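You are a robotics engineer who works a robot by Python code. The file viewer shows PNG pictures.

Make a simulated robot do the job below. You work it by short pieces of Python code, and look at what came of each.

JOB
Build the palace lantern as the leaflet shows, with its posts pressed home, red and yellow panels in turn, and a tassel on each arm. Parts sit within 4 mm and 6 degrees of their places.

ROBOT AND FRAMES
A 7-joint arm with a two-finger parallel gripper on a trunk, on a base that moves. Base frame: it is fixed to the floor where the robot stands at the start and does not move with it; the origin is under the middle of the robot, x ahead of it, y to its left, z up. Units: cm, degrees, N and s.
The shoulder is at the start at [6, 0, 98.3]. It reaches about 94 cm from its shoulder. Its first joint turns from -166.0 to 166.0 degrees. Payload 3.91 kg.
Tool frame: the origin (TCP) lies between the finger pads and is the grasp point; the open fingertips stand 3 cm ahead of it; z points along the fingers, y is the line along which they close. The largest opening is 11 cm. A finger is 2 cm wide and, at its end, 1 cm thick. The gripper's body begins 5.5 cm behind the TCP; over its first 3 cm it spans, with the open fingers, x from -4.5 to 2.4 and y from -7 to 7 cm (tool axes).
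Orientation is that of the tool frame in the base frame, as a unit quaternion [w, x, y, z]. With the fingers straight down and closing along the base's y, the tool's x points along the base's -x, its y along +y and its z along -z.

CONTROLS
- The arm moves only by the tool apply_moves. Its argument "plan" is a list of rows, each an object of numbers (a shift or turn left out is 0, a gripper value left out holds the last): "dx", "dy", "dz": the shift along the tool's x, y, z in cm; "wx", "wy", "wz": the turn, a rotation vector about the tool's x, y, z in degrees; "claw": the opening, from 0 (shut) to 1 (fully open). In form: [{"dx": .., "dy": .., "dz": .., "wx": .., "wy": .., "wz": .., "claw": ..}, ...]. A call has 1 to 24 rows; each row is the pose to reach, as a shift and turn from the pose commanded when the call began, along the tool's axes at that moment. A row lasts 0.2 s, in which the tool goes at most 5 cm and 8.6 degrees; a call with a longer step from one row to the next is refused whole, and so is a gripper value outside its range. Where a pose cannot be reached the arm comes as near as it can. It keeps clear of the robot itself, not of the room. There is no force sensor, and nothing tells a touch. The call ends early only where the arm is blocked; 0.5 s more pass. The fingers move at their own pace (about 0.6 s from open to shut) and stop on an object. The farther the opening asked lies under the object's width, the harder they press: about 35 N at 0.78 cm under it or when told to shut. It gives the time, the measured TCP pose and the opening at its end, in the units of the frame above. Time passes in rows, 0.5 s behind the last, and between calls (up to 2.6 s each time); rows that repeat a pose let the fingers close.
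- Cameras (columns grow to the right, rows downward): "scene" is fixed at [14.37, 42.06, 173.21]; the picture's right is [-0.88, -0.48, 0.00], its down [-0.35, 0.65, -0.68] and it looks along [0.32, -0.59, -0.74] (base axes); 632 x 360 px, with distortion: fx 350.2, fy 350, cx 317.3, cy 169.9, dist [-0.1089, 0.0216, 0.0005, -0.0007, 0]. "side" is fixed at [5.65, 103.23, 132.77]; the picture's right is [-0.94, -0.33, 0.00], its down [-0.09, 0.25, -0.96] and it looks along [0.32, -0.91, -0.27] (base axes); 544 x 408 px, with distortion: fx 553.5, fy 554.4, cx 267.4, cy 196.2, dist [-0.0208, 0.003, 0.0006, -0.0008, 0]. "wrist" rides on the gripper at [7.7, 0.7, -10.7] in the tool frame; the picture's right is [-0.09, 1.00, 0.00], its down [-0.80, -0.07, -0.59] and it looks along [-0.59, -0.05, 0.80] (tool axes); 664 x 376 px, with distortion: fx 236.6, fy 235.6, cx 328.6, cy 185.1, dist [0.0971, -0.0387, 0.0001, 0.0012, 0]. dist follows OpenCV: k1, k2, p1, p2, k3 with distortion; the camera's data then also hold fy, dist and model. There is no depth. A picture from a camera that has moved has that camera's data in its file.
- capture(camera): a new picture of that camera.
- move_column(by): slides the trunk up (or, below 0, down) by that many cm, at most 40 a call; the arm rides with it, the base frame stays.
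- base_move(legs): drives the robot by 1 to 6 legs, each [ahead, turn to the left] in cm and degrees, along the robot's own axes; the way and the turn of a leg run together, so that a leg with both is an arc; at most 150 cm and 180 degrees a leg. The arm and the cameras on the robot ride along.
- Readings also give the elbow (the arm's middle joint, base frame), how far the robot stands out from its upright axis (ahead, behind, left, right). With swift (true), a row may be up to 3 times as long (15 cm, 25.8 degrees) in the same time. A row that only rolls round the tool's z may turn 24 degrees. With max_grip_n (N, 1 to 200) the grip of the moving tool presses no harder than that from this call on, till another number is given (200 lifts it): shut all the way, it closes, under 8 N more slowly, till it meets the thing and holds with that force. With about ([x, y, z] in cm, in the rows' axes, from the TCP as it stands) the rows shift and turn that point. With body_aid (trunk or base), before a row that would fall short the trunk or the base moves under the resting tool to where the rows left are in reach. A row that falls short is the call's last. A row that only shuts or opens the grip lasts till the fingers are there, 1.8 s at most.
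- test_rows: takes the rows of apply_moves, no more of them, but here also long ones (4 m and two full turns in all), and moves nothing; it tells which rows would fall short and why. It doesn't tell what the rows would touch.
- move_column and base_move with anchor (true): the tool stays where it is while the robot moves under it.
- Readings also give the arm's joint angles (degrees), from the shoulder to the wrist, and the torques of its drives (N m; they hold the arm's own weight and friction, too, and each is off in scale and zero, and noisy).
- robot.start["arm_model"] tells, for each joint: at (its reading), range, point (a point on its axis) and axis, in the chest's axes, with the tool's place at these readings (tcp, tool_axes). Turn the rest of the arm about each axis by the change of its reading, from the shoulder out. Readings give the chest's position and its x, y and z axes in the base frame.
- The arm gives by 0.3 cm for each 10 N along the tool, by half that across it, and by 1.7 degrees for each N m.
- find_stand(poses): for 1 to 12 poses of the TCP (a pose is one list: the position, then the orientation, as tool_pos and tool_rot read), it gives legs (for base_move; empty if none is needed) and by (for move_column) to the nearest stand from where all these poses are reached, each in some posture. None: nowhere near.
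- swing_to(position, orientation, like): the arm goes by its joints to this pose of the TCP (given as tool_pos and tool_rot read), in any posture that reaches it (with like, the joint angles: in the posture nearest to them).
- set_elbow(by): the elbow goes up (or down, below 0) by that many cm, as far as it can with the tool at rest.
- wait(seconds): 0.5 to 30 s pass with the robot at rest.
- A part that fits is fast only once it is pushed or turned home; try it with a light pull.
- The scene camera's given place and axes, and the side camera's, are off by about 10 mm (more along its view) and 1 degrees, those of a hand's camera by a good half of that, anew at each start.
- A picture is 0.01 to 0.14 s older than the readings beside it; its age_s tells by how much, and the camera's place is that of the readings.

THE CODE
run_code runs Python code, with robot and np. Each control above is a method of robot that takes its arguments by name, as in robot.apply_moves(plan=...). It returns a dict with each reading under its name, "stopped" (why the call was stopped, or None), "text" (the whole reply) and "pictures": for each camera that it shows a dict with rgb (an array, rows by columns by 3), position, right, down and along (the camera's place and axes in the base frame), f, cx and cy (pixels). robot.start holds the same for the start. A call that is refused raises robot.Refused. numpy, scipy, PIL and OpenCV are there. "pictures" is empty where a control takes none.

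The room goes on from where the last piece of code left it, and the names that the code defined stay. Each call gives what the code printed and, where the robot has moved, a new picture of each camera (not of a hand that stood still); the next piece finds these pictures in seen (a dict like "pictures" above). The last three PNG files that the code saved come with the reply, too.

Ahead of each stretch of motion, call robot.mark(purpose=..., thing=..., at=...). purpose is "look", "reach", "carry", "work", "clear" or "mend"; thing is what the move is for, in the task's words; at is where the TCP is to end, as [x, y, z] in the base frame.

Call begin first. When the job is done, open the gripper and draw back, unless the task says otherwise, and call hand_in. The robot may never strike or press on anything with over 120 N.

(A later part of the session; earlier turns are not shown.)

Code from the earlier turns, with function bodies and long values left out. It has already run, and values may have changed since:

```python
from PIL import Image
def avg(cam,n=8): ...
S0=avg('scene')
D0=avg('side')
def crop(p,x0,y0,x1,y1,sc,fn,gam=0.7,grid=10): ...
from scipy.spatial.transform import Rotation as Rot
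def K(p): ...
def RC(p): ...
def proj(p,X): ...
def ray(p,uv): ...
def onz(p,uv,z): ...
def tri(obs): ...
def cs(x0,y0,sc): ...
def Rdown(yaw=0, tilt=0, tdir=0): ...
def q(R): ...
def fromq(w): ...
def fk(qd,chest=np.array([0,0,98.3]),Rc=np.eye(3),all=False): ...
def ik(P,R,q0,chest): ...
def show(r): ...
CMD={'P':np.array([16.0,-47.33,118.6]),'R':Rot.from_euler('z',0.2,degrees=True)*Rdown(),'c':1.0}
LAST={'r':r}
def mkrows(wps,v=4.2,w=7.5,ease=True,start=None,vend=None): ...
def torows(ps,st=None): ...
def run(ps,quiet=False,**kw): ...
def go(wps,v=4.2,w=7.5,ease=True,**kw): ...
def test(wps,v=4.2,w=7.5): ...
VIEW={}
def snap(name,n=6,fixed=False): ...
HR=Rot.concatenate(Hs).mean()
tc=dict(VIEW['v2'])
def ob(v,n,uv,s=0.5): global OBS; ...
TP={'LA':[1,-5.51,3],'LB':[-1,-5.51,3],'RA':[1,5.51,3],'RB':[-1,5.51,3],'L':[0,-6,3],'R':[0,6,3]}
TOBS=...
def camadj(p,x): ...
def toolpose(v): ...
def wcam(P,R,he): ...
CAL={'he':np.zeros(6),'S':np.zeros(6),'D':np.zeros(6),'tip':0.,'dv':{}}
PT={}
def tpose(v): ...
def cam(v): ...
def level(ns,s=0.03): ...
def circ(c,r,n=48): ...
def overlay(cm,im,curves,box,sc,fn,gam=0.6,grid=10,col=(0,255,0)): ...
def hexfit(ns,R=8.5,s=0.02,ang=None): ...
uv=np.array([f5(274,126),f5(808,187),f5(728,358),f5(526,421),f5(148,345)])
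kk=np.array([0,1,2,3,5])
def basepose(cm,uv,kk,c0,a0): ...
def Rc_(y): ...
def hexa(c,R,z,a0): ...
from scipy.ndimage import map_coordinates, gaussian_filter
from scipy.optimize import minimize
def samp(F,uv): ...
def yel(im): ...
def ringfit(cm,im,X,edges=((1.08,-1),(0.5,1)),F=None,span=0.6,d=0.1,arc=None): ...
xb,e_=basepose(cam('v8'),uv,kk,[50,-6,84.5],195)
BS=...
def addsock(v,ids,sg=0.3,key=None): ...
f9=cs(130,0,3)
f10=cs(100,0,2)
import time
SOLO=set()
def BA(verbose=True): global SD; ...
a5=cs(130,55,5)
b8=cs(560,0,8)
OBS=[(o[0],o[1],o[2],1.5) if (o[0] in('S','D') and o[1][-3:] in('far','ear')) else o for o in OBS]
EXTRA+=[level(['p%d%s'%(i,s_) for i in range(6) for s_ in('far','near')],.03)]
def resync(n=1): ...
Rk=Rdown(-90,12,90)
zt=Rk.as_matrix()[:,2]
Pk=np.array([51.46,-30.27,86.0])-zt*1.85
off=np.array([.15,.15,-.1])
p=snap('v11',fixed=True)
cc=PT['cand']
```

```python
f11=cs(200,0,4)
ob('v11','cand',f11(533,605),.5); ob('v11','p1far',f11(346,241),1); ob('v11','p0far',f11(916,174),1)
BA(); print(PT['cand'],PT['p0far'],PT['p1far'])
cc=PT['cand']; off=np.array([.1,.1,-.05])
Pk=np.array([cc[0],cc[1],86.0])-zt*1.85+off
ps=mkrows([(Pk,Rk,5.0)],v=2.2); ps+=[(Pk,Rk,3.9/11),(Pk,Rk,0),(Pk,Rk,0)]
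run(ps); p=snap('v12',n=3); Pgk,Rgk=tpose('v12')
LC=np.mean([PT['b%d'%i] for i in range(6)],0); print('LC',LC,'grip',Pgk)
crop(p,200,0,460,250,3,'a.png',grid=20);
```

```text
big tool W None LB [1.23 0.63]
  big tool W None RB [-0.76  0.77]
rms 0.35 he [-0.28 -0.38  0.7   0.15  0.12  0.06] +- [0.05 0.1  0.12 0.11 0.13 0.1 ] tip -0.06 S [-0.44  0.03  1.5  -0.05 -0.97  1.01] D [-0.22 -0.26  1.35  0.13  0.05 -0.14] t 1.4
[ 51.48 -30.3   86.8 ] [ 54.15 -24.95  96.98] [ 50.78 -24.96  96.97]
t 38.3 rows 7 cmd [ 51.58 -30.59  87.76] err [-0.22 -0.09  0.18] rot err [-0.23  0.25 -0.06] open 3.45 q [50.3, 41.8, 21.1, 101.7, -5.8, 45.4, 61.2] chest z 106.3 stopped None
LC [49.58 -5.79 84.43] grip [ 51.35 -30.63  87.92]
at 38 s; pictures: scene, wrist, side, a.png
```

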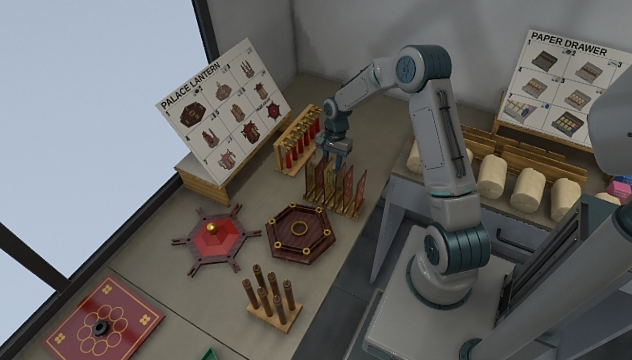

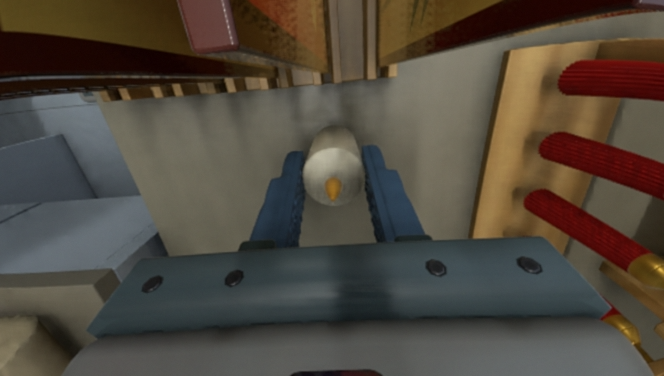

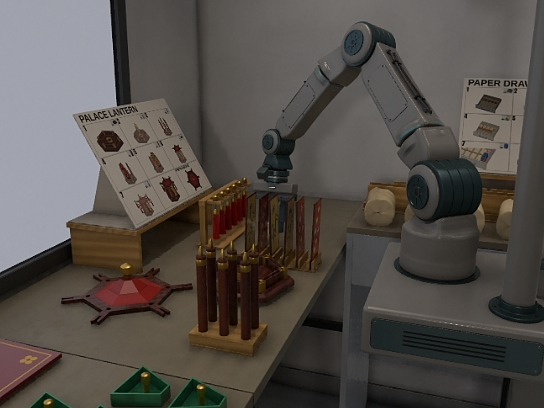

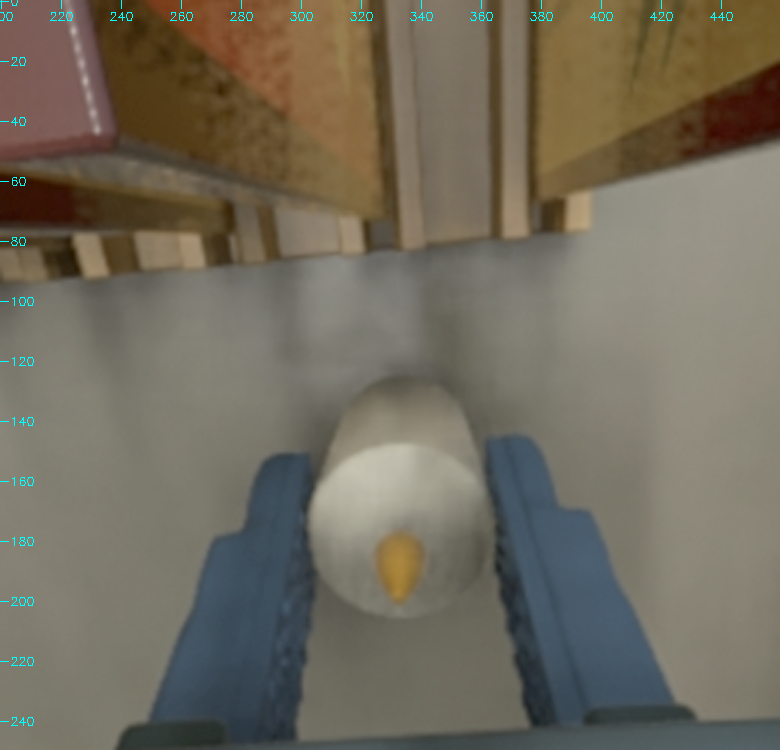

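```python
rel=Rgk.inv().apply(np.array([51.36,-30.30,80.0])-Pgk)   # candle foot in the tool frame
Rz=lambda d:Rot.from_euler('z',d,degrees=True)
Rk2=Rz(50)*Rk
Pi=np.array([LC[0],LC[1],84.5])-Rk2.apply(rel)+[.15,.05,-.15]
robot.mark(purpose='carry',thing='candle',at=(Pi-[0,0,2.4]).round(1).tolist())
wp=[([51.6,-30.8,100],Rk,0,4),([51.4,-28.5,106.8],Rz(4)*Rk,0,4),([50.8,-21,107.5],Rz(20)*Rk,0,4),([50.2,-12,105],Rz(38)*Rk,0,4),(Pi+[0,0,4],Rk2,0,4),(Pi,Rk2,0,2)]
ps=mkrows(wp); print(np.array([np.r_[P+R.apply(rel)] for P,R,_ in ps]))
run(ps); p=snap('v13',fixed=True); Pv,Rv=tpose('v13'); foot=Pv+Rv.apply(rel); print('foot',foot)
overlay(cam('v13'),p,[circ(foot,1.8),(circ([LC[0],LC[1],83.7],1.95),(255,0,255)),(circ([LC[0],LC[1],83.7],2.4),(255,0,255))]+[circ(PT['b%d'%i],1.08) for i in range(6)],(200,20,460,230),5,'a.png',grid=20);
```

```text
[[ 51.62 -30.32  81.96]
 [ 51.63 -30.41  85.74]
 [ 51.63 -30.44  89.45]
 [ 51.62 -30.37  93.2 ]
 [ 51.51 -29.23  97.48]
 [ 51.33 -27.35  99.08]
 [ 51.01 -24.04  99.46]
 [ 50.68 -20.37  99.58]
 [ 50.37 -16.68  99.01]
 [ 50.1  -13.11  97.78]
 [ 49.93 -10.25  95.98]
 [ 49.81  -7.52  92.63]
 [ 49.74  -5.85  89.17]
 [ 49.73  -5.74  86.85]
 [ 49.73  -5.74  85.01]
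 [ 49.73  -5.74  84.35]]
t 42.2 rows 16 cmd [49.98 -5.99 92.26] err [-0.09  0.06  0.22] rot err [-0.06 -0.25  0.02] open 3.45 q [33.3, 32.0, 35.8, 116.1, -14.4, 47.3, 50.6] chest z 106.28 stopped None
foot [49.69 -5.72 84.53]
at 42 s; pictures: scene, wrist, side, a.png
```

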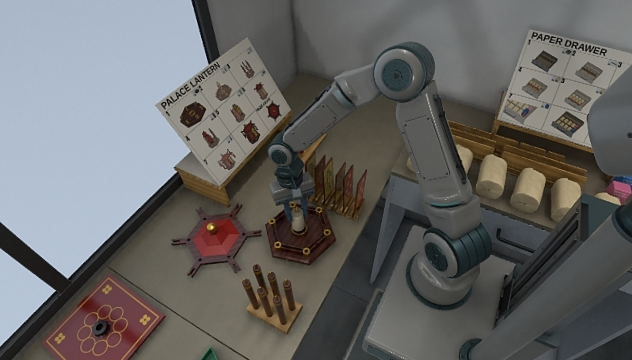

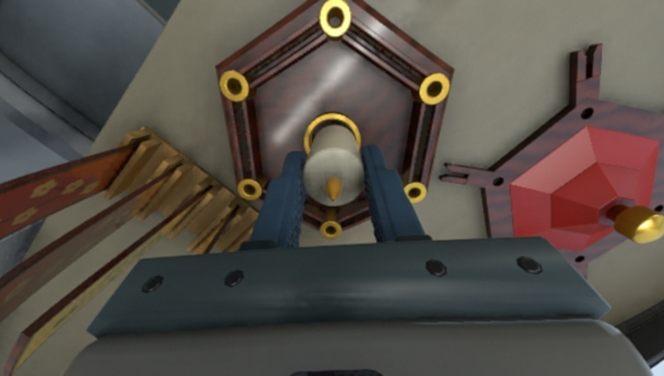

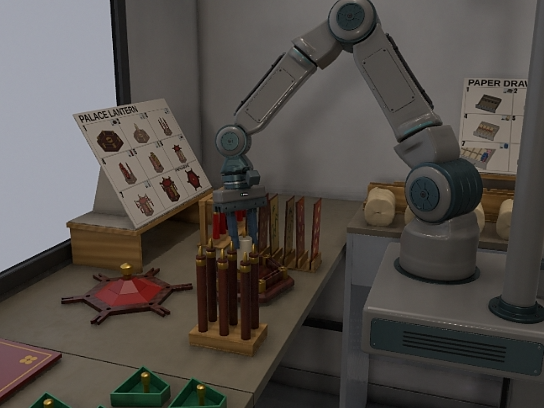

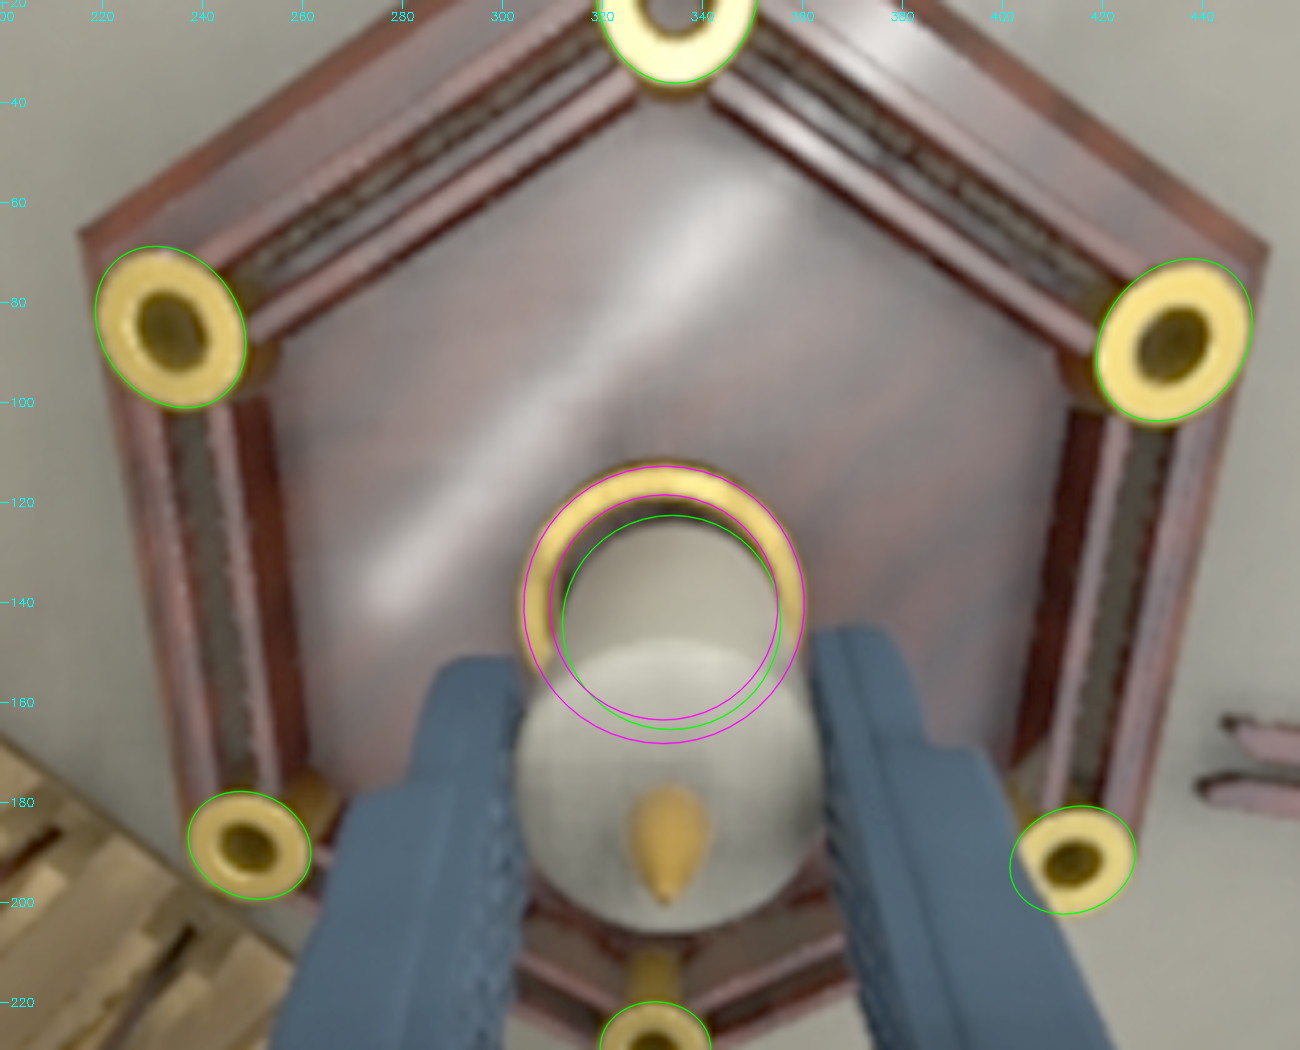

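```python
P=CMD['P']+[-.1,-.06,0]
go([(P+[0,0,-.6],Rk2,0,.6),(P+[0,0,-2.55],Rk2,0,.8)]); p=snap('v14',n=3); Pv,Rv=tpose('v14'); print('foot',Pv+Rv.apply(rel),LAST['r']['joint torques'])
addsock('v13',range(6))
crop(p,200,20,460,230,4,'a.png',grid=20)
crop(VIEW['v13'],430,30,664,280,4,'b.png',grid=20)
```

```text
t 43.4 rows 5 cmd [49.88 -6.05 89.71] err [-0.13  0.02  0.55] rot err [-0.2   0.04  0.05] open 3.45 q [31.9, 34.5, 34.0, 116.5, -15.8, 44.8, 51.3] chest z 106.32 stopped None
foot [49.47 -5.84 82.35] [0.49, -15.21, 1.98, -3.34, -0.18, -0.37, 0.01]
v13 0 [41.36 -7.93 84.43] [ 0.04 -0.03  0.  ] [233.9   86.01] 13.3
v13 1 [43.66  0.28 84.43] [ 0.04 -0.03  0.  ] [334.9   16.99] 14.1
v13 2 [51.92  2.37 84.43] [ 0.04 -0.05  0.  ] [433.89  88.82] 16.2
v13 3 [57.9  -3.68 84.43] [ 0.07 -0.01  0.  ] [414.24 192.22] 11.2
v13 4 [ 55.57 -11.93  84.43] [ 0.03 -0.05  0.  ] [330.31 229.58] 8.5
v13 5 [ 47.3  -14.04  84.43] [ 0.02 -0.05  0.  ] [249.24 189.14] 10.4
at 43 s; pictures: scene, wrist, side, a.png, b.png
```

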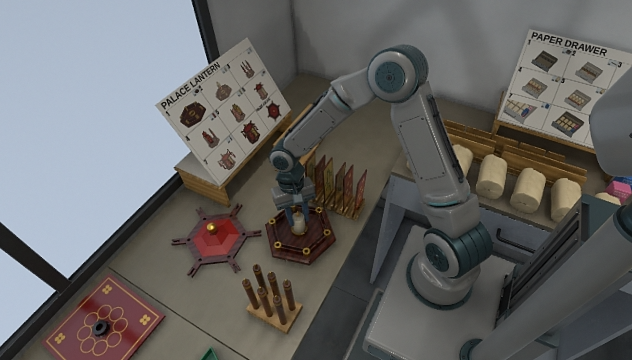

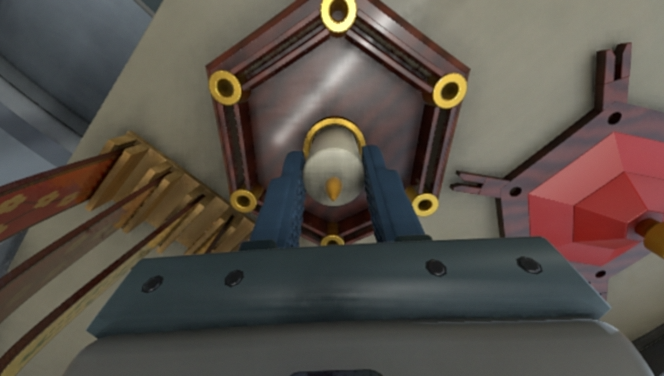

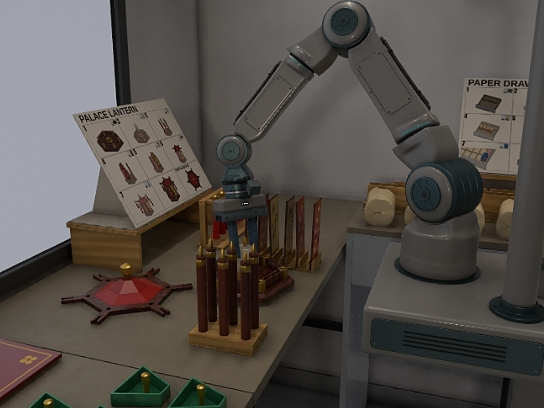

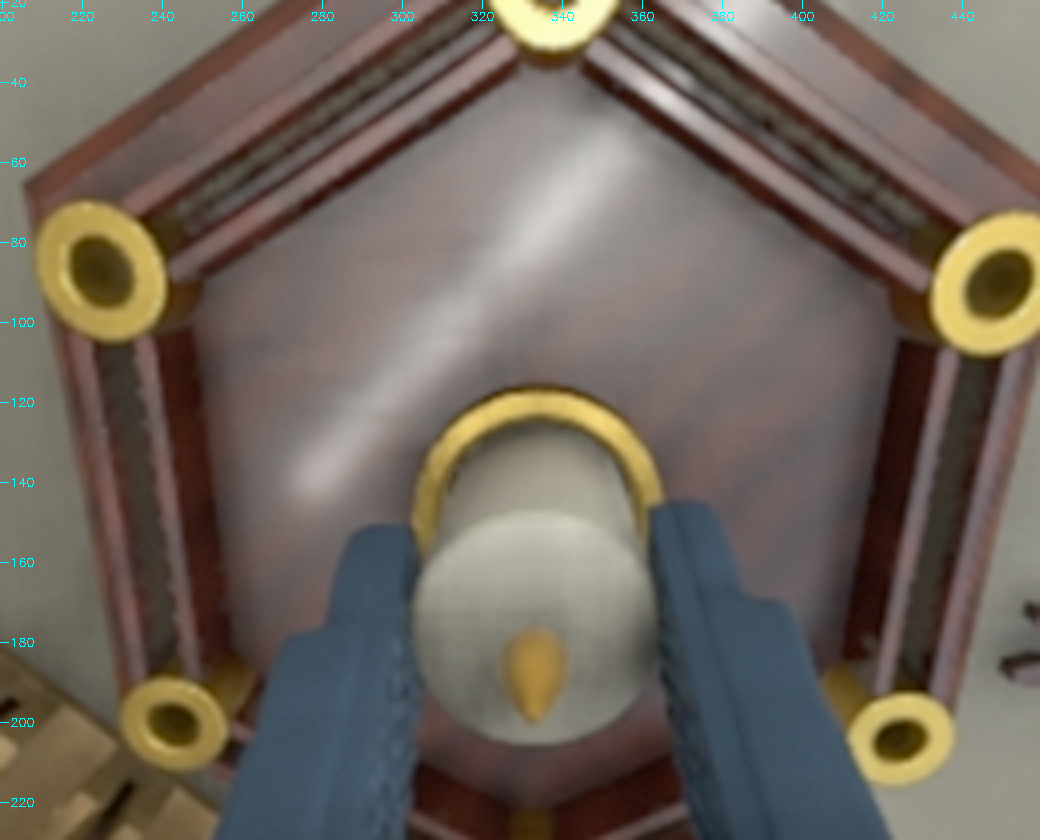

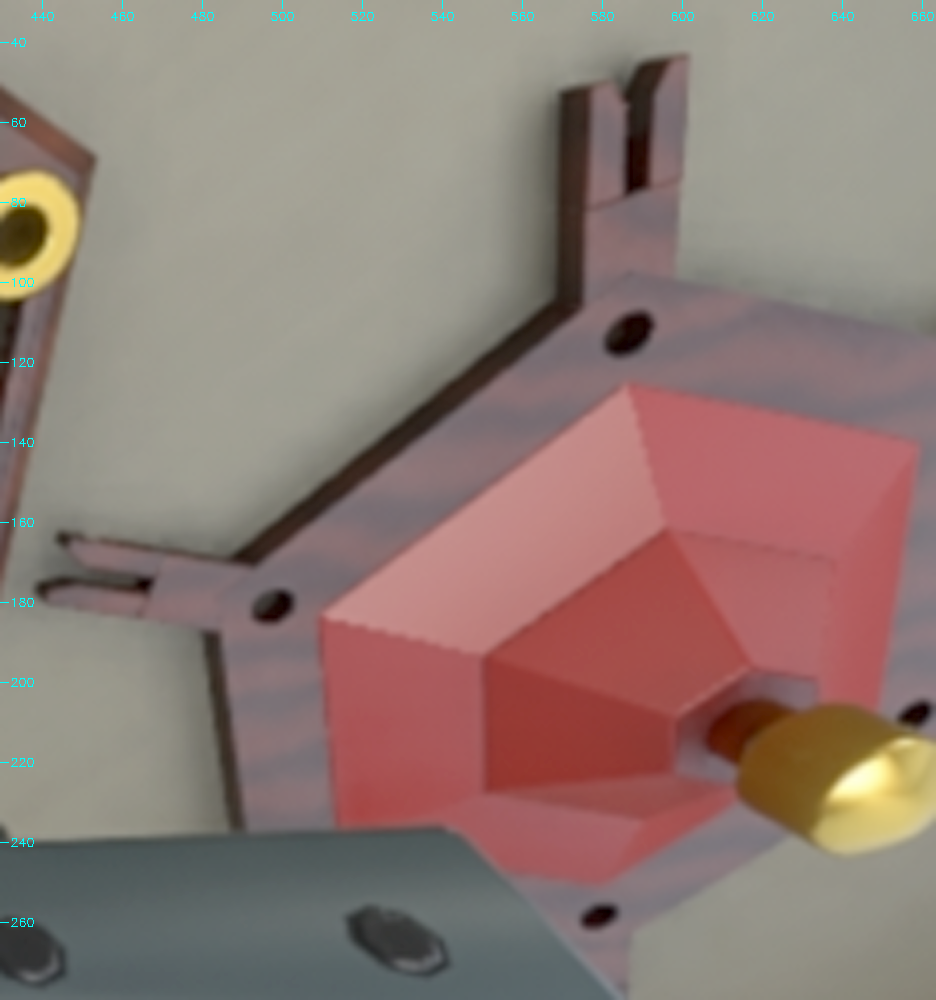

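```python
f13=cs(430,30,4)
for n,u in dict(hole2=f13(272,606),hole3=f13(629,333),hole4=f13(914,714),hole1=f13(599,916)).items(): pass
for n,u in dict(hole2=f13(272,606),hole3=f13(629,333),hole5=f13(914,714),hole0=f13(599,916)).items(): print(n,proj(cam('v13'),PT[n]),u)
print([(n,proj(cam('v13'),PT[n])) for n in ('hole1','hole4')])
robot.mark(purpose='clear',thing='candle',at=[49.9,-6,95])
P=CMD['P']+[0,0,.3]
ps=[(P,Rk2,5./11)]*2; st=dict(P=P,R=Rk2,c=5/11)
ps+=mkrows([(P+[0,0,5],Rk2,5,3)],start=st,ease=False)
run_=ps; st=dict(P=ps[-1][0],R=Rk2,c=5/11)
ps+=mkrows([([49,3,102.5],Rdown(-20,5,140),4),([47.7,15.6,103.5],Rdown(0),2.8)],start=st)
print(np.array([x[0] for x in ps]))
```

```text
hole2 [[497.71 180.77]] (497.5, 181.0)
hole3 [[586.64 112.2 ]] (586.75, 112.75)
hole5 [[657.82 207.15]] (658.0, 208.0)
hole0 [[579.12 257.31]] (579.25, 258.5)
[('hole1', array([[504.76, 245.43]])), ('hole4', array([[670.21, 129.89]]))]
[[ 49.88  -6.05  90.01]
 [ 49.88  -6.05  90.01]
 [ 49.88  -6.05  92.51]
 [ 49.88  -6.05  95.01]
 [ 49.74  -4.53  97.  ]
 [ 49.45  -1.51 100.16]
 [ 49.12   1.79 102.18]
 [ 48.76   5.38 102.85]
 [ 48.36   9.32 103.26]
 [ 47.91  13.58 103.48]
 [ 47.7   15.6  103.5 ]]
at 43 s; pictures: none, as the robot has not moved
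```

```python
for n,u in dict(hole2=f13(272,606),hole3=f13(629,333),hole5=f13(914,714),hole0=f13(599,916)).items(): ob('v13',n,u,.5)
robot.mark(purpose='reach',thing='post',at=[47.7,15.7,95.8])
run(ps); p=snap('v15',fixed=True)
BA()
overlay(cam('v15'),p,[PT[n][None] for n in ('pA','pB','pC','pD','pE','pF','rack1')],(230,0,500,230),5,'a.png',grid=10);
crop(VIEW['v15_d'],170,150,310,360,5,'b.png')
```

```text
t 46.5 rows 11 cmd [ 47.7  15.6 103.5] err [-0.05 -0.21  0.1 ] rot err [-0.23  0.11  0.23] open 2.82 q [13.4, 22.7, 50.8, 110.4, -21.1, 56.9, 47.2] chest z 106.23 stopped None
  big tool W None LB [1.17 0.62]
  big tool W None RB [-0.75  0.76]
rms 0.36 he [-0.27 -0.39  0.72  0.16  0.09  0.05] +- [0.04 0.09 0.11 0.1  0.12 0.09] tip -0.04 S [-0.45  0.07  1.58 -0.03 -0.97  1.03] D [-0.24 -0.25  1.44  0.13  0.06 -0.13] t 1.5
at 47 s; pictures: scene, wrist, side, a.png, b.png
```

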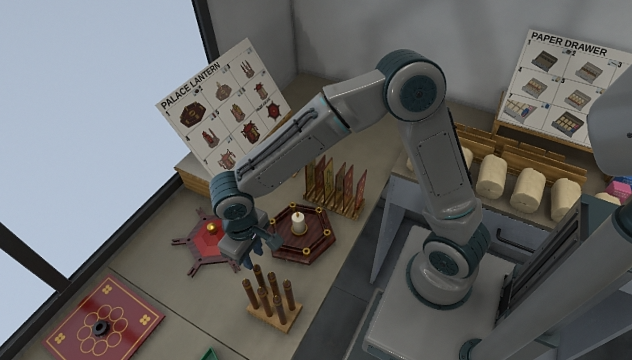

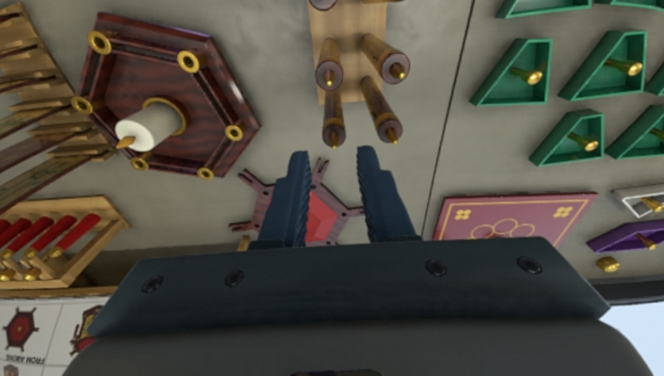

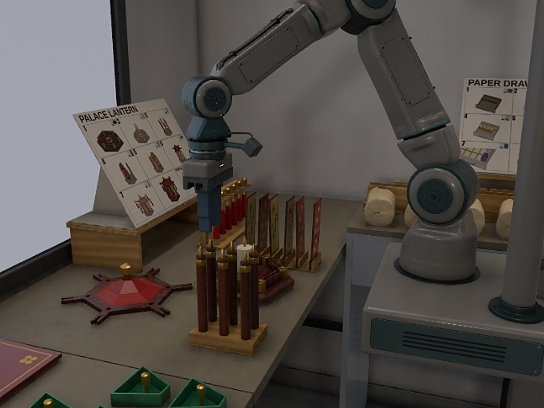

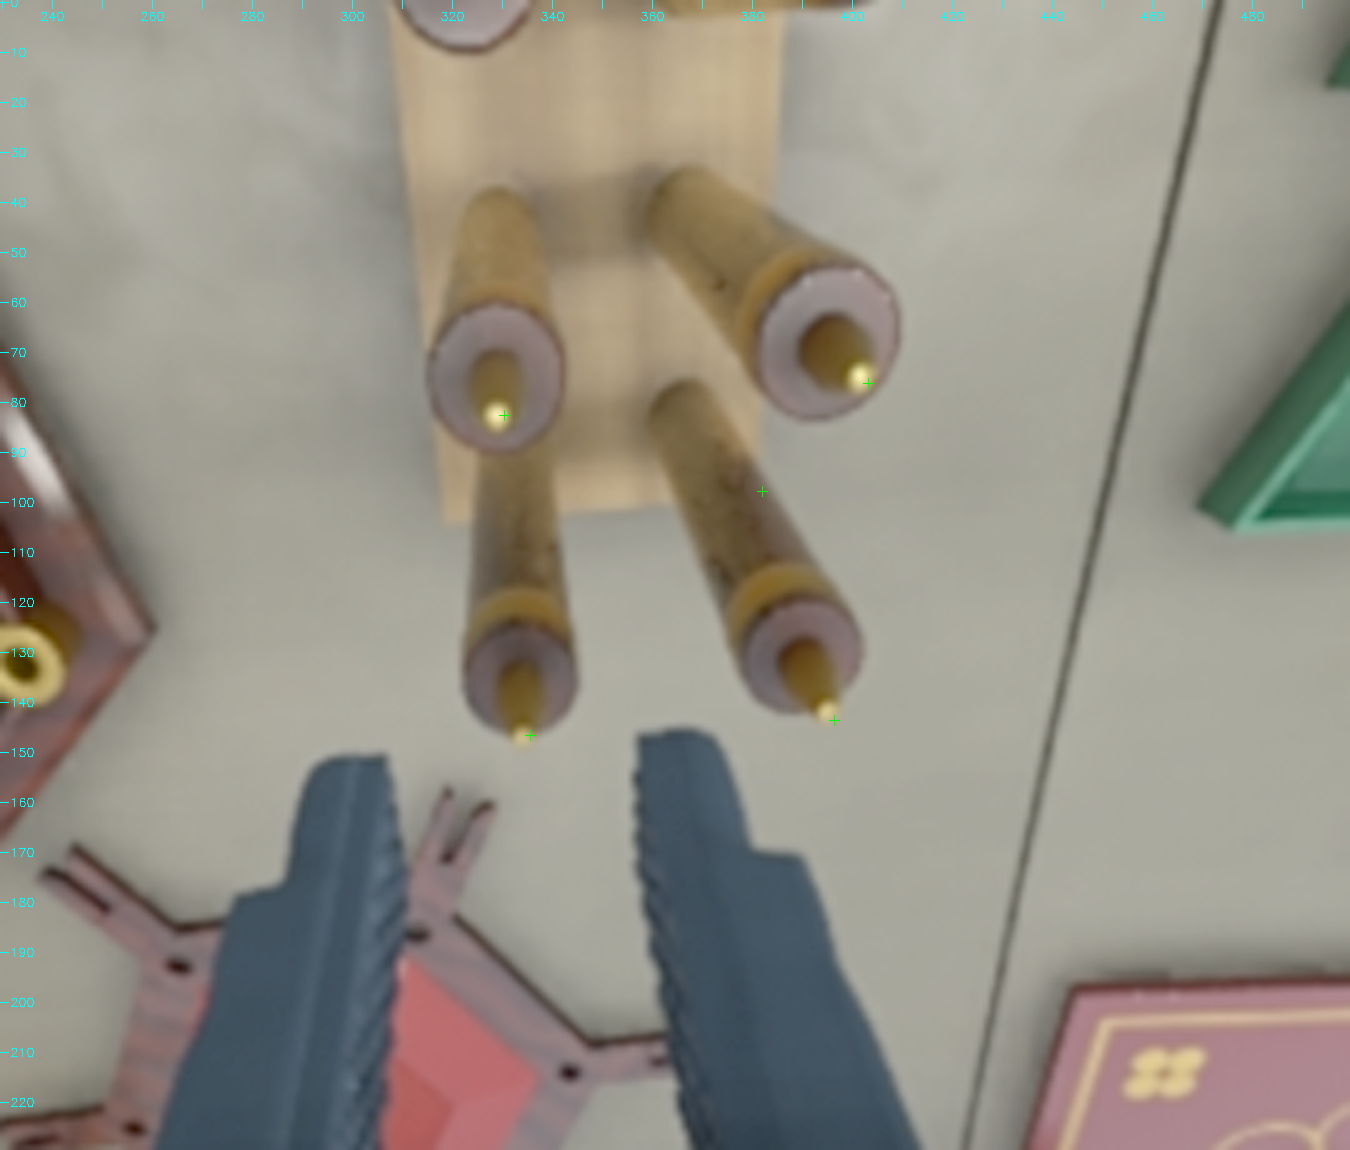

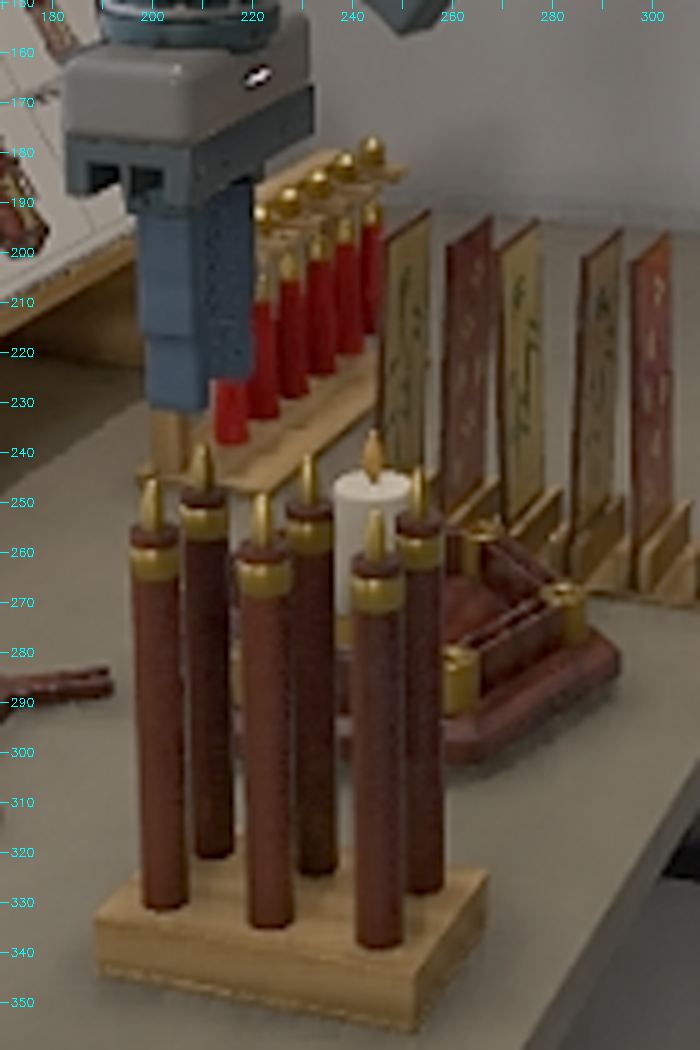

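```python
f15=cs(230,0,5)
for n,u in dict(pD=f15(522,736),pA=f15(828,713),pE=f15(498,414),pB=f15(861,377),hole2=f15(179,966),hole3=f15(417,933),hole4=f15(570,1072)).items(): ob('v15',n,u,.5)
addsock('v15',[0,1,2,3,5],.4)
# fingertips in the side picture
h4=cs(170,150,5); TP['R2']=[0,2.4,3]; TOBS.append(('D','v15','R2',h4(172,410),.7))
BA()
for n in ('pA','pB','pC','pD','pE','pF','rack1','rack2','rack3','b0','b3'): print(n,PT[n],SD[n])
cm=cam('v15')
for n,u in dict(pD=f15(520,677),pA=f15(801,654),pE=f15(497,378),pB=f15(828,343)).items():
    d=ray(cm,u)[0]; t=np.dot(PT[n][:2]-cm['position'][:2],d[:2])/np.dot(d[:2],d[:2]); print(n,cm['position']+t*d)
cv_=[]
for n in ('pA','pB','pC','pD','pE','pF'):
    X=PT[n]; cv_+=[circ([X[0],X[1],96.9],.85),(circ([X[0],X[1],82.3],.85),(255,255,0))]
overlay(cam('D'),D0,cv_,(180,230,275,360),9,'b.png'); overlay(cm,VIEW['v15'],cv_,(295,0,425,160),7,'a.png');
```

```text
v15 0 [41.36 -7.87 84.42] [0.01 0.04 0.  ] [99.17 42.43] 9.8
v15 1 [43.64  0.27 84.42] [ 0.   -0.02  0.  ] [188.    61.57] 12.3
v15 2 [51.84  2.38 84.42] [-0.05 -0.01  0.  ] [233.65 132.49] 9.4
v15 3 [57.74 -3.69 84.42] [-0.11 -0.01  0.  ] [205.2  173.49] 6.8
v15 5 [ 47.27 -13.92  84.42] [-0.02  0.08  0.  ] [ 81.88 104.87] 7.1
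  big tool W None LB [1.1  0.59]
rms 0.36 he [-0.26 -0.37  0.71  0.16  0.05  0.03] +- [0.04 0.09 0.11 0.09 0.1  0.08] tip -0.06 S [-0.46  0.12  1.69  0.   -0.96  1.01] D [-0.19 -0.12  1.57  0.18  0.05 -0.12] t 1.8
pA [47.63 19.65 98.75] [0.08 0.07 0.18]
pB [43.48 19.64 98.73] [0.06 0.07 0.18]
pC [39.33 19.61 98.71] [0.15 0.18 0.19]
pD [47.62 15.5  98.73] [0.09 0.06 0.19]
pE [43.47 15.51 98.74] [0.06 0.06 0.19]
pF [39.35 15.42 98.74] [0.15 0.19 0.19]
rack1 [49.6  21.56 82.37] [0.2  0.25 0.29]
rack2 [37.17 21.58 82.65] [0.16 0.24 0.29]
rack3 [37.23 13.74 82.43] [0.17 0.27 0.3 ]
b0 [41.36 -7.93 84.44] [0.04 0.05 0.14]
b3 [57.83 -3.71 84.44] [0.06 0.05 0.14]
pD [47.62 15.5  96.8 ]
pA [47.62 19.67 96.8 ]
pE [43.47 15.49 96.9 ]
pB [43.46 19.66 96.91]
at 47 s; pictures: b.png, a.png
```

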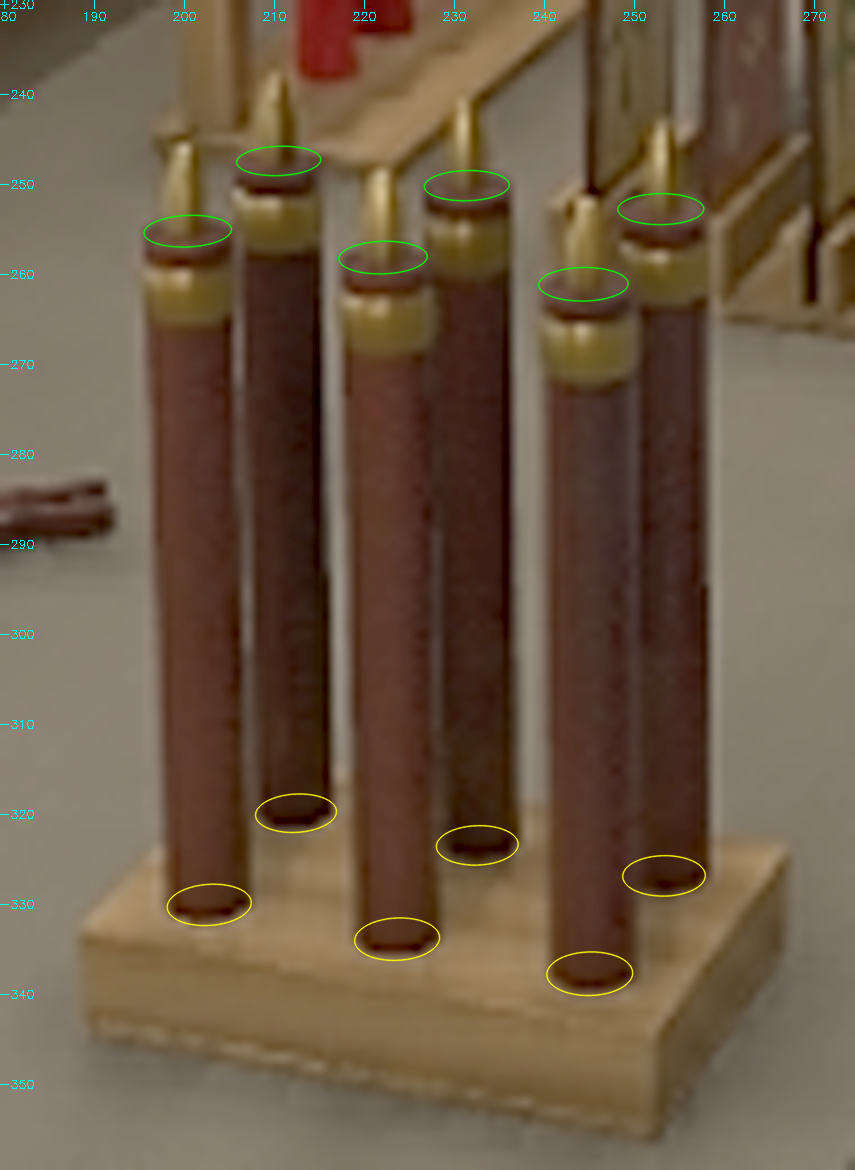

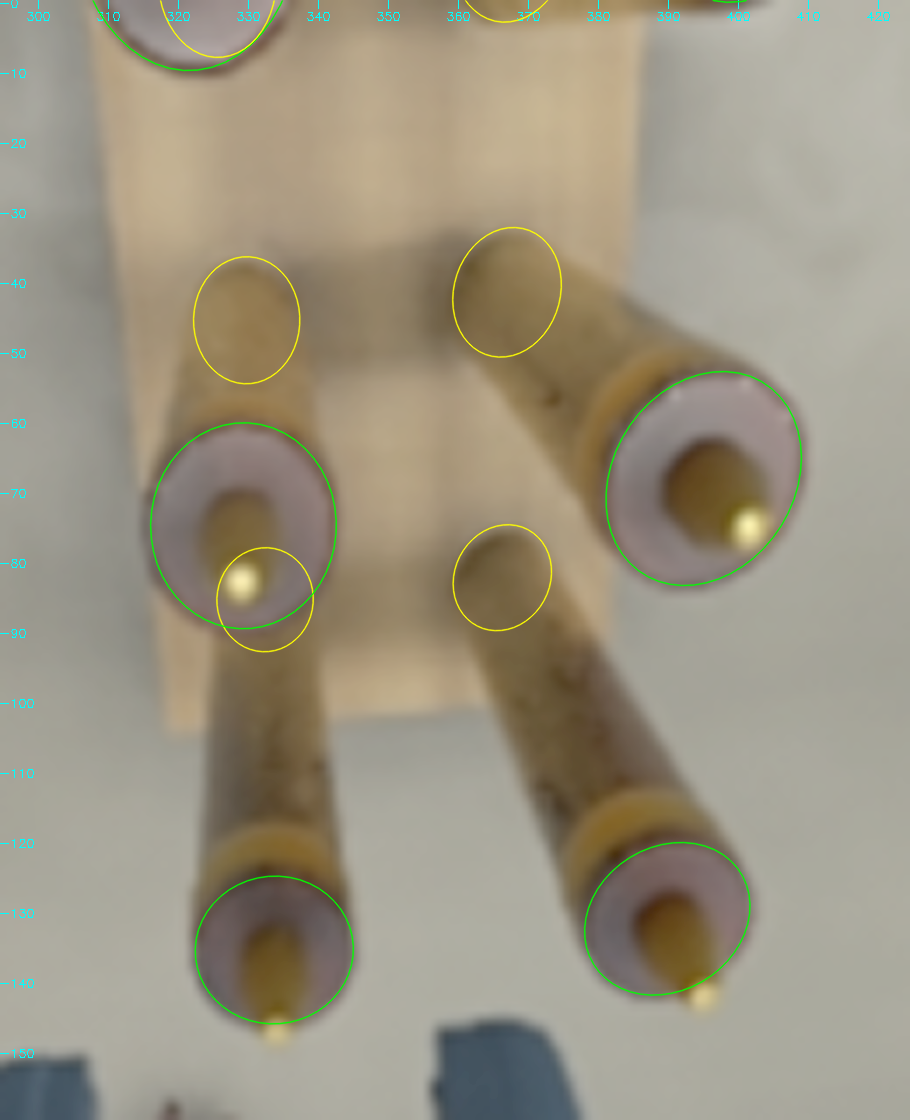

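```python
Pv,Rv=tpose('v15'); offP=CMD['P']-Pv; print(offP,np.degrees((Rv*CMD['R'].inv()).as_rotvec()))
RD=Rot.from_rotvec(np.radians([.15,-.05,-.1]))*Rdown(0)
Pg=np.r_[PT['pD'][:2],95.8]+offP
ps=mkrows([(Pg,RD,2.6)],v=2.6); ps+=[(Pg,RD,1.9/11),(Pg,RD,0)]
run(ps); p=snap('g1',n=3); print(tpose('g1')[0])
robot.mark(purpose='carry',thing='post',at=[55.5,-11.9,97.9])
go([(Pg+[0,0,3.2],RD,0,1.6),(Pg+[1.5,-3,6],RD,0,3),(Pg+[6.5,-12,6.3],RD,0,4),(np.r_[PT['b4'][:2]+offP[:2]*.5,100.9],RD,0,3.5)]); p=snap('h1',fixed=True)
Pv,Rv=tpose('h1'); print(Pv)
crop(p,280,40,390,200,7,'a.png'); crop(VIEW['h1_d'],180,160,280,300,8,'b.png'); crop(VIEW['h1_s'],260,150,330,230,12,'c.png')
```

```text
[ 0.03  0.17 -0.09] [-0.31  0.14  0.18]
t 48.6 rows 6 cmd [47.64 15.67 95.71] err [ 0.07 -0.08  0.04] rot err [-0.04  0.39 -0.13] open 1.69 q [7.6, 29.6, 44.2, 115.1, -28.0, 46.5, 53.3] chest z 106.23 stopped None
[47.69 15.58 95.75]
t 51.5 rows 12 cmd [ 55.54 -11.82 100.9 ] err [-0.09 -0.01  0.11] rot err [-0.04  0.28 -0.01] open 1.69 q [43.5, 28.4, 45.8, 106.3, -24.2, 55.7, 13.3] chest z 106.27 stopped None
[ 55.52 -11.81 100.93]
at 52 s; pictures: scene, wrist, side, a.png, b.png, c.png
```

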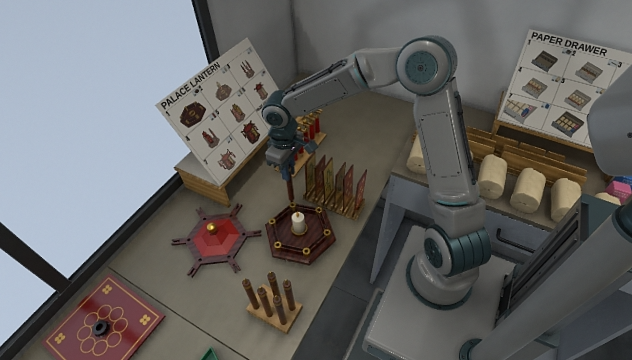

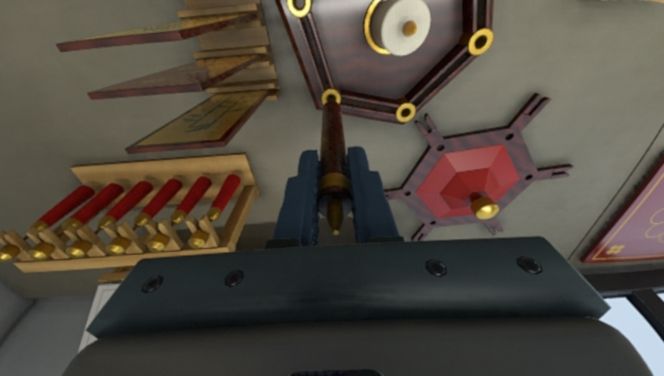

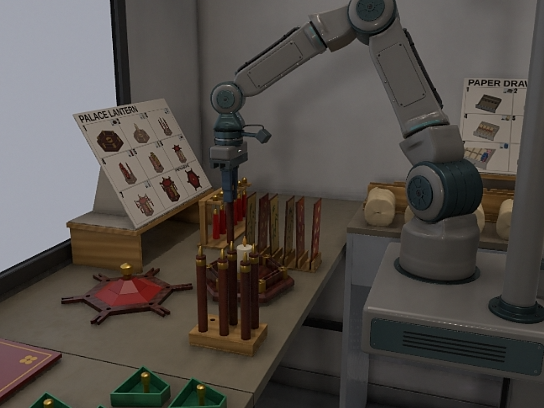

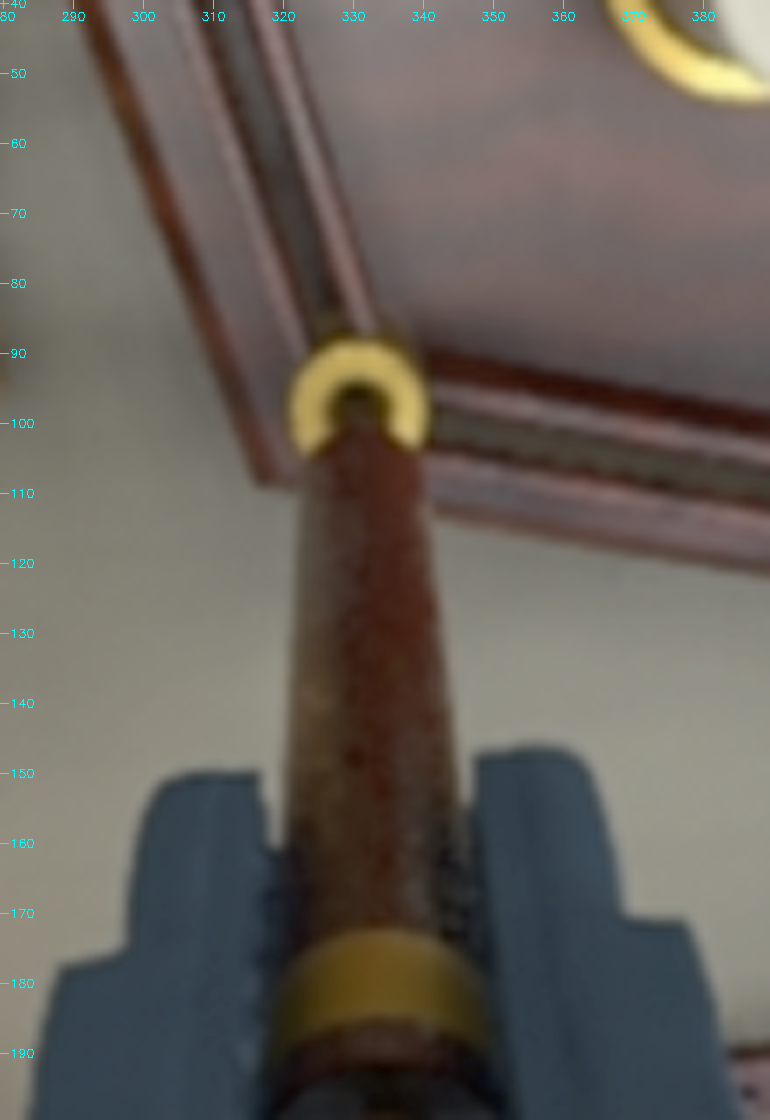

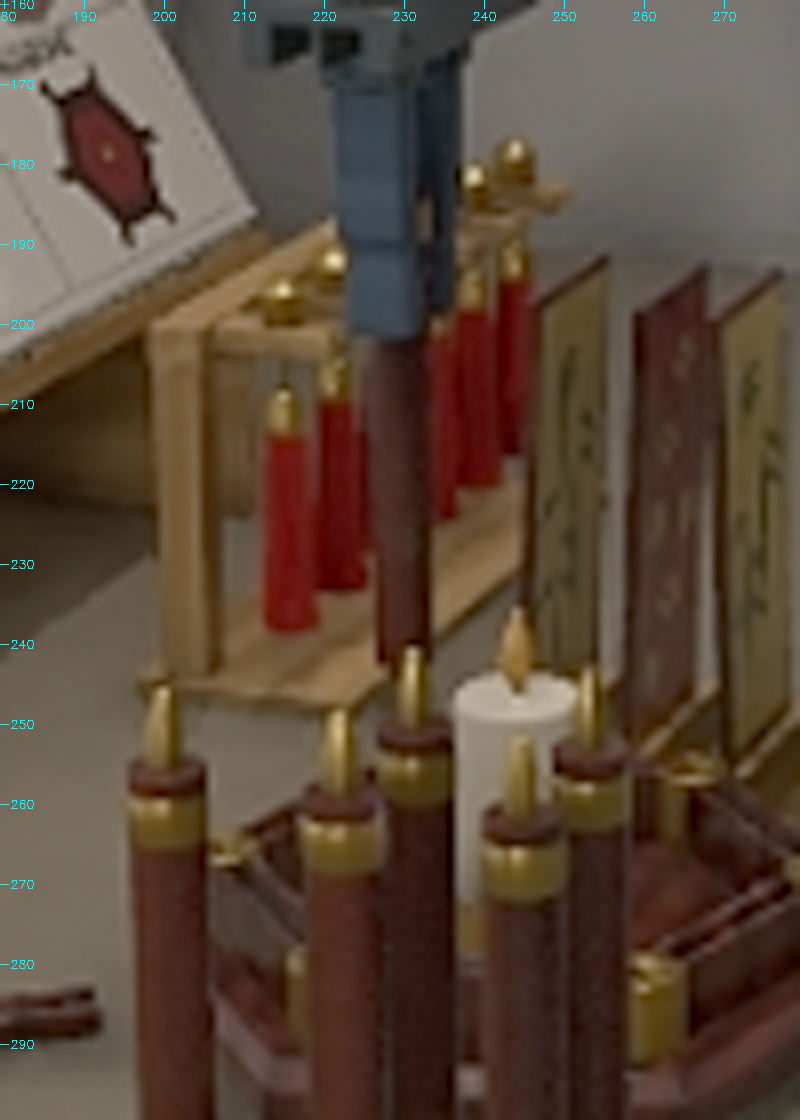

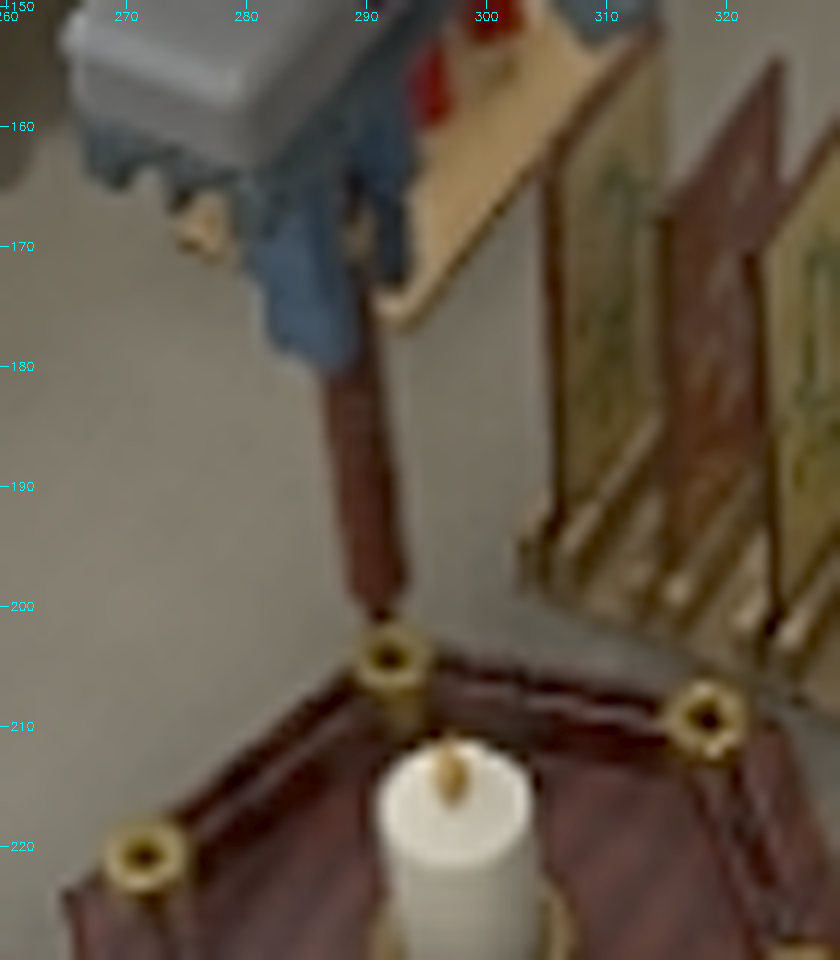

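```python
def lum(im): return im.astype(float)@[.3,.5,.2]
def socks(v,ids,add=True,sg=.3,span=.4):
    im=VIEW[v]['rgb']; cm=cam(v); out={}
    for i in ids:
        X=PT['b%d'%i]; u0=proj(cm,X)[0]
        if not(8<u0[0]<656 and 8<u0[1]<232): continue
        c,u,s_=ringfit(cm,im,X,span=span); out[i]=c; print('  socket',i,c,'d',(c-X)[:2],round(s_,1))
        if add and s_>6: ob(v,'b%d'%i,u,sg)
    return out
def footfit(v,L,X0):
    """post's lower shoulder circle, L under the TCP; uses the near arc and both silhouette lines"""
    cm=cam(v); Pv,Rv=tpose(v); im=VIEW[v]['rgb'].astype(float); F=np.log(im[...,1]+12)
    top=Pv+Rv.apply([X0[0],X0[1],0]); 
    def curves(o):
        ft=Pv+Rv.apply([o[0],o[1],L]); w=cm['position']-ft; a0=np.arctan2(w[1],w[0]); al=np.arccos(.85/np.linalg.norm(w[:2]))
        t=a0+np.linspace(-al,al,25); U=np.c_[np.cos(t),np.sin(t),0*t]; C=np.tile(ft,(25,1))
        s=np.linspace(0.02,.35,12)[:,None]; ax=ft+(top-ft)*s
        return np.vstack([C,ax,ax]),np.vstack([U,np.tile(U[0],(12,1)),np.tile(U[-1],(12,1))])
    def sc(o):
        C,U=curves(o); g_=samp(F,proj(cm,C+U*.95))-samp(F,proj(cm,C+U*.75)); return -np.mean(np.clip(g_,-.1,None))
    G=np.arange(-.6,.61,.06); best=min((sc((i,j)),i,j) for i in G for j in G)
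    m=minimize(sc,best[1:],method='Nelder-Mead',options=dict(xatol=.003,fatol=1e-5,initial_simplex=np.array(best[1:])+[[0,0],[.04,0],[0,.04]]))
    return np.array([m.x[0],m.x[1],L]),-m.fun
Pg1,Rg1=tpose('g1'); relk=Rg1.inv().apply(np.r_[PT['pD'][:2],82.35]-Pg1); relt=Rg1.inv().apply(np.r_[PT['pD'][:2],95.75]-Pg1); print('from pick',relk,relt)
for v in ('g1','h1'): print(v,footfit(v,relk[2],[relt[0],0]))
socks('h1',[2,3,5],add=True)
c,u,s_=ringfit(cam('h1'),VIEW['h1']['rgb'],PT['b4'],arc=(85,275),span=.4); print('target',c,c-PT['b4'],s_)
rel,_=footfit('h1',relk[2],[relt[0],0]); Pv,Rv=tpose('h1'); foot=Pv+Rv.apply(rel); print('foot',foot,'peg',Pv+Rv.apply(rel*15.4/13.4))
c1=overlay(cam('h1'),VIEW['h1'],[circ(foot,.85),(circ(c,1.08),(255,0,255)),(circ(c,.5),(255,0,255))],(310,75,352,130),14,'a.png')
c2=overlay(cam('g1'),VIEW['g1'],[circ(Pg1+Rg1.apply(rel),.85)],(310,75,352,130),14,'a.png'); Image.fromarray(np.hstack([c1,c2])).save('a.png')
overlay(cam('S'),VIEW['h1_s'],[circ(foot,.85),(np.array([foot-[0,0,2]]),(255,255,0))],(275,185,310,215),24,'b.png');
```

```text
from pick [ 0.01 -0.1  13.4 ] [ 0.08 -0.07  0.  ]
g1 (array([-0.55,  0.64, 13.4 ]), np.float64(0.188353275264904))
h1 (array([-0.28, -0.05, 13.4 ]), np.float64(0.5789615955150201))
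  socket 2 [51.99  2.38 84.44] d [0.11 0.03] 14.6
  socket 3 [57.9  -3.69 84.44] d [0.07 0.02] 12.4
target [ 55.63 -11.83  84.44] [0.11 0.08 0.  ] 11.339866924011949
foot [ 55.76 -11.83  87.52] peg [ 55.79 -11.83  85.52]
at 52 s; pictures: a.png, b.png
```

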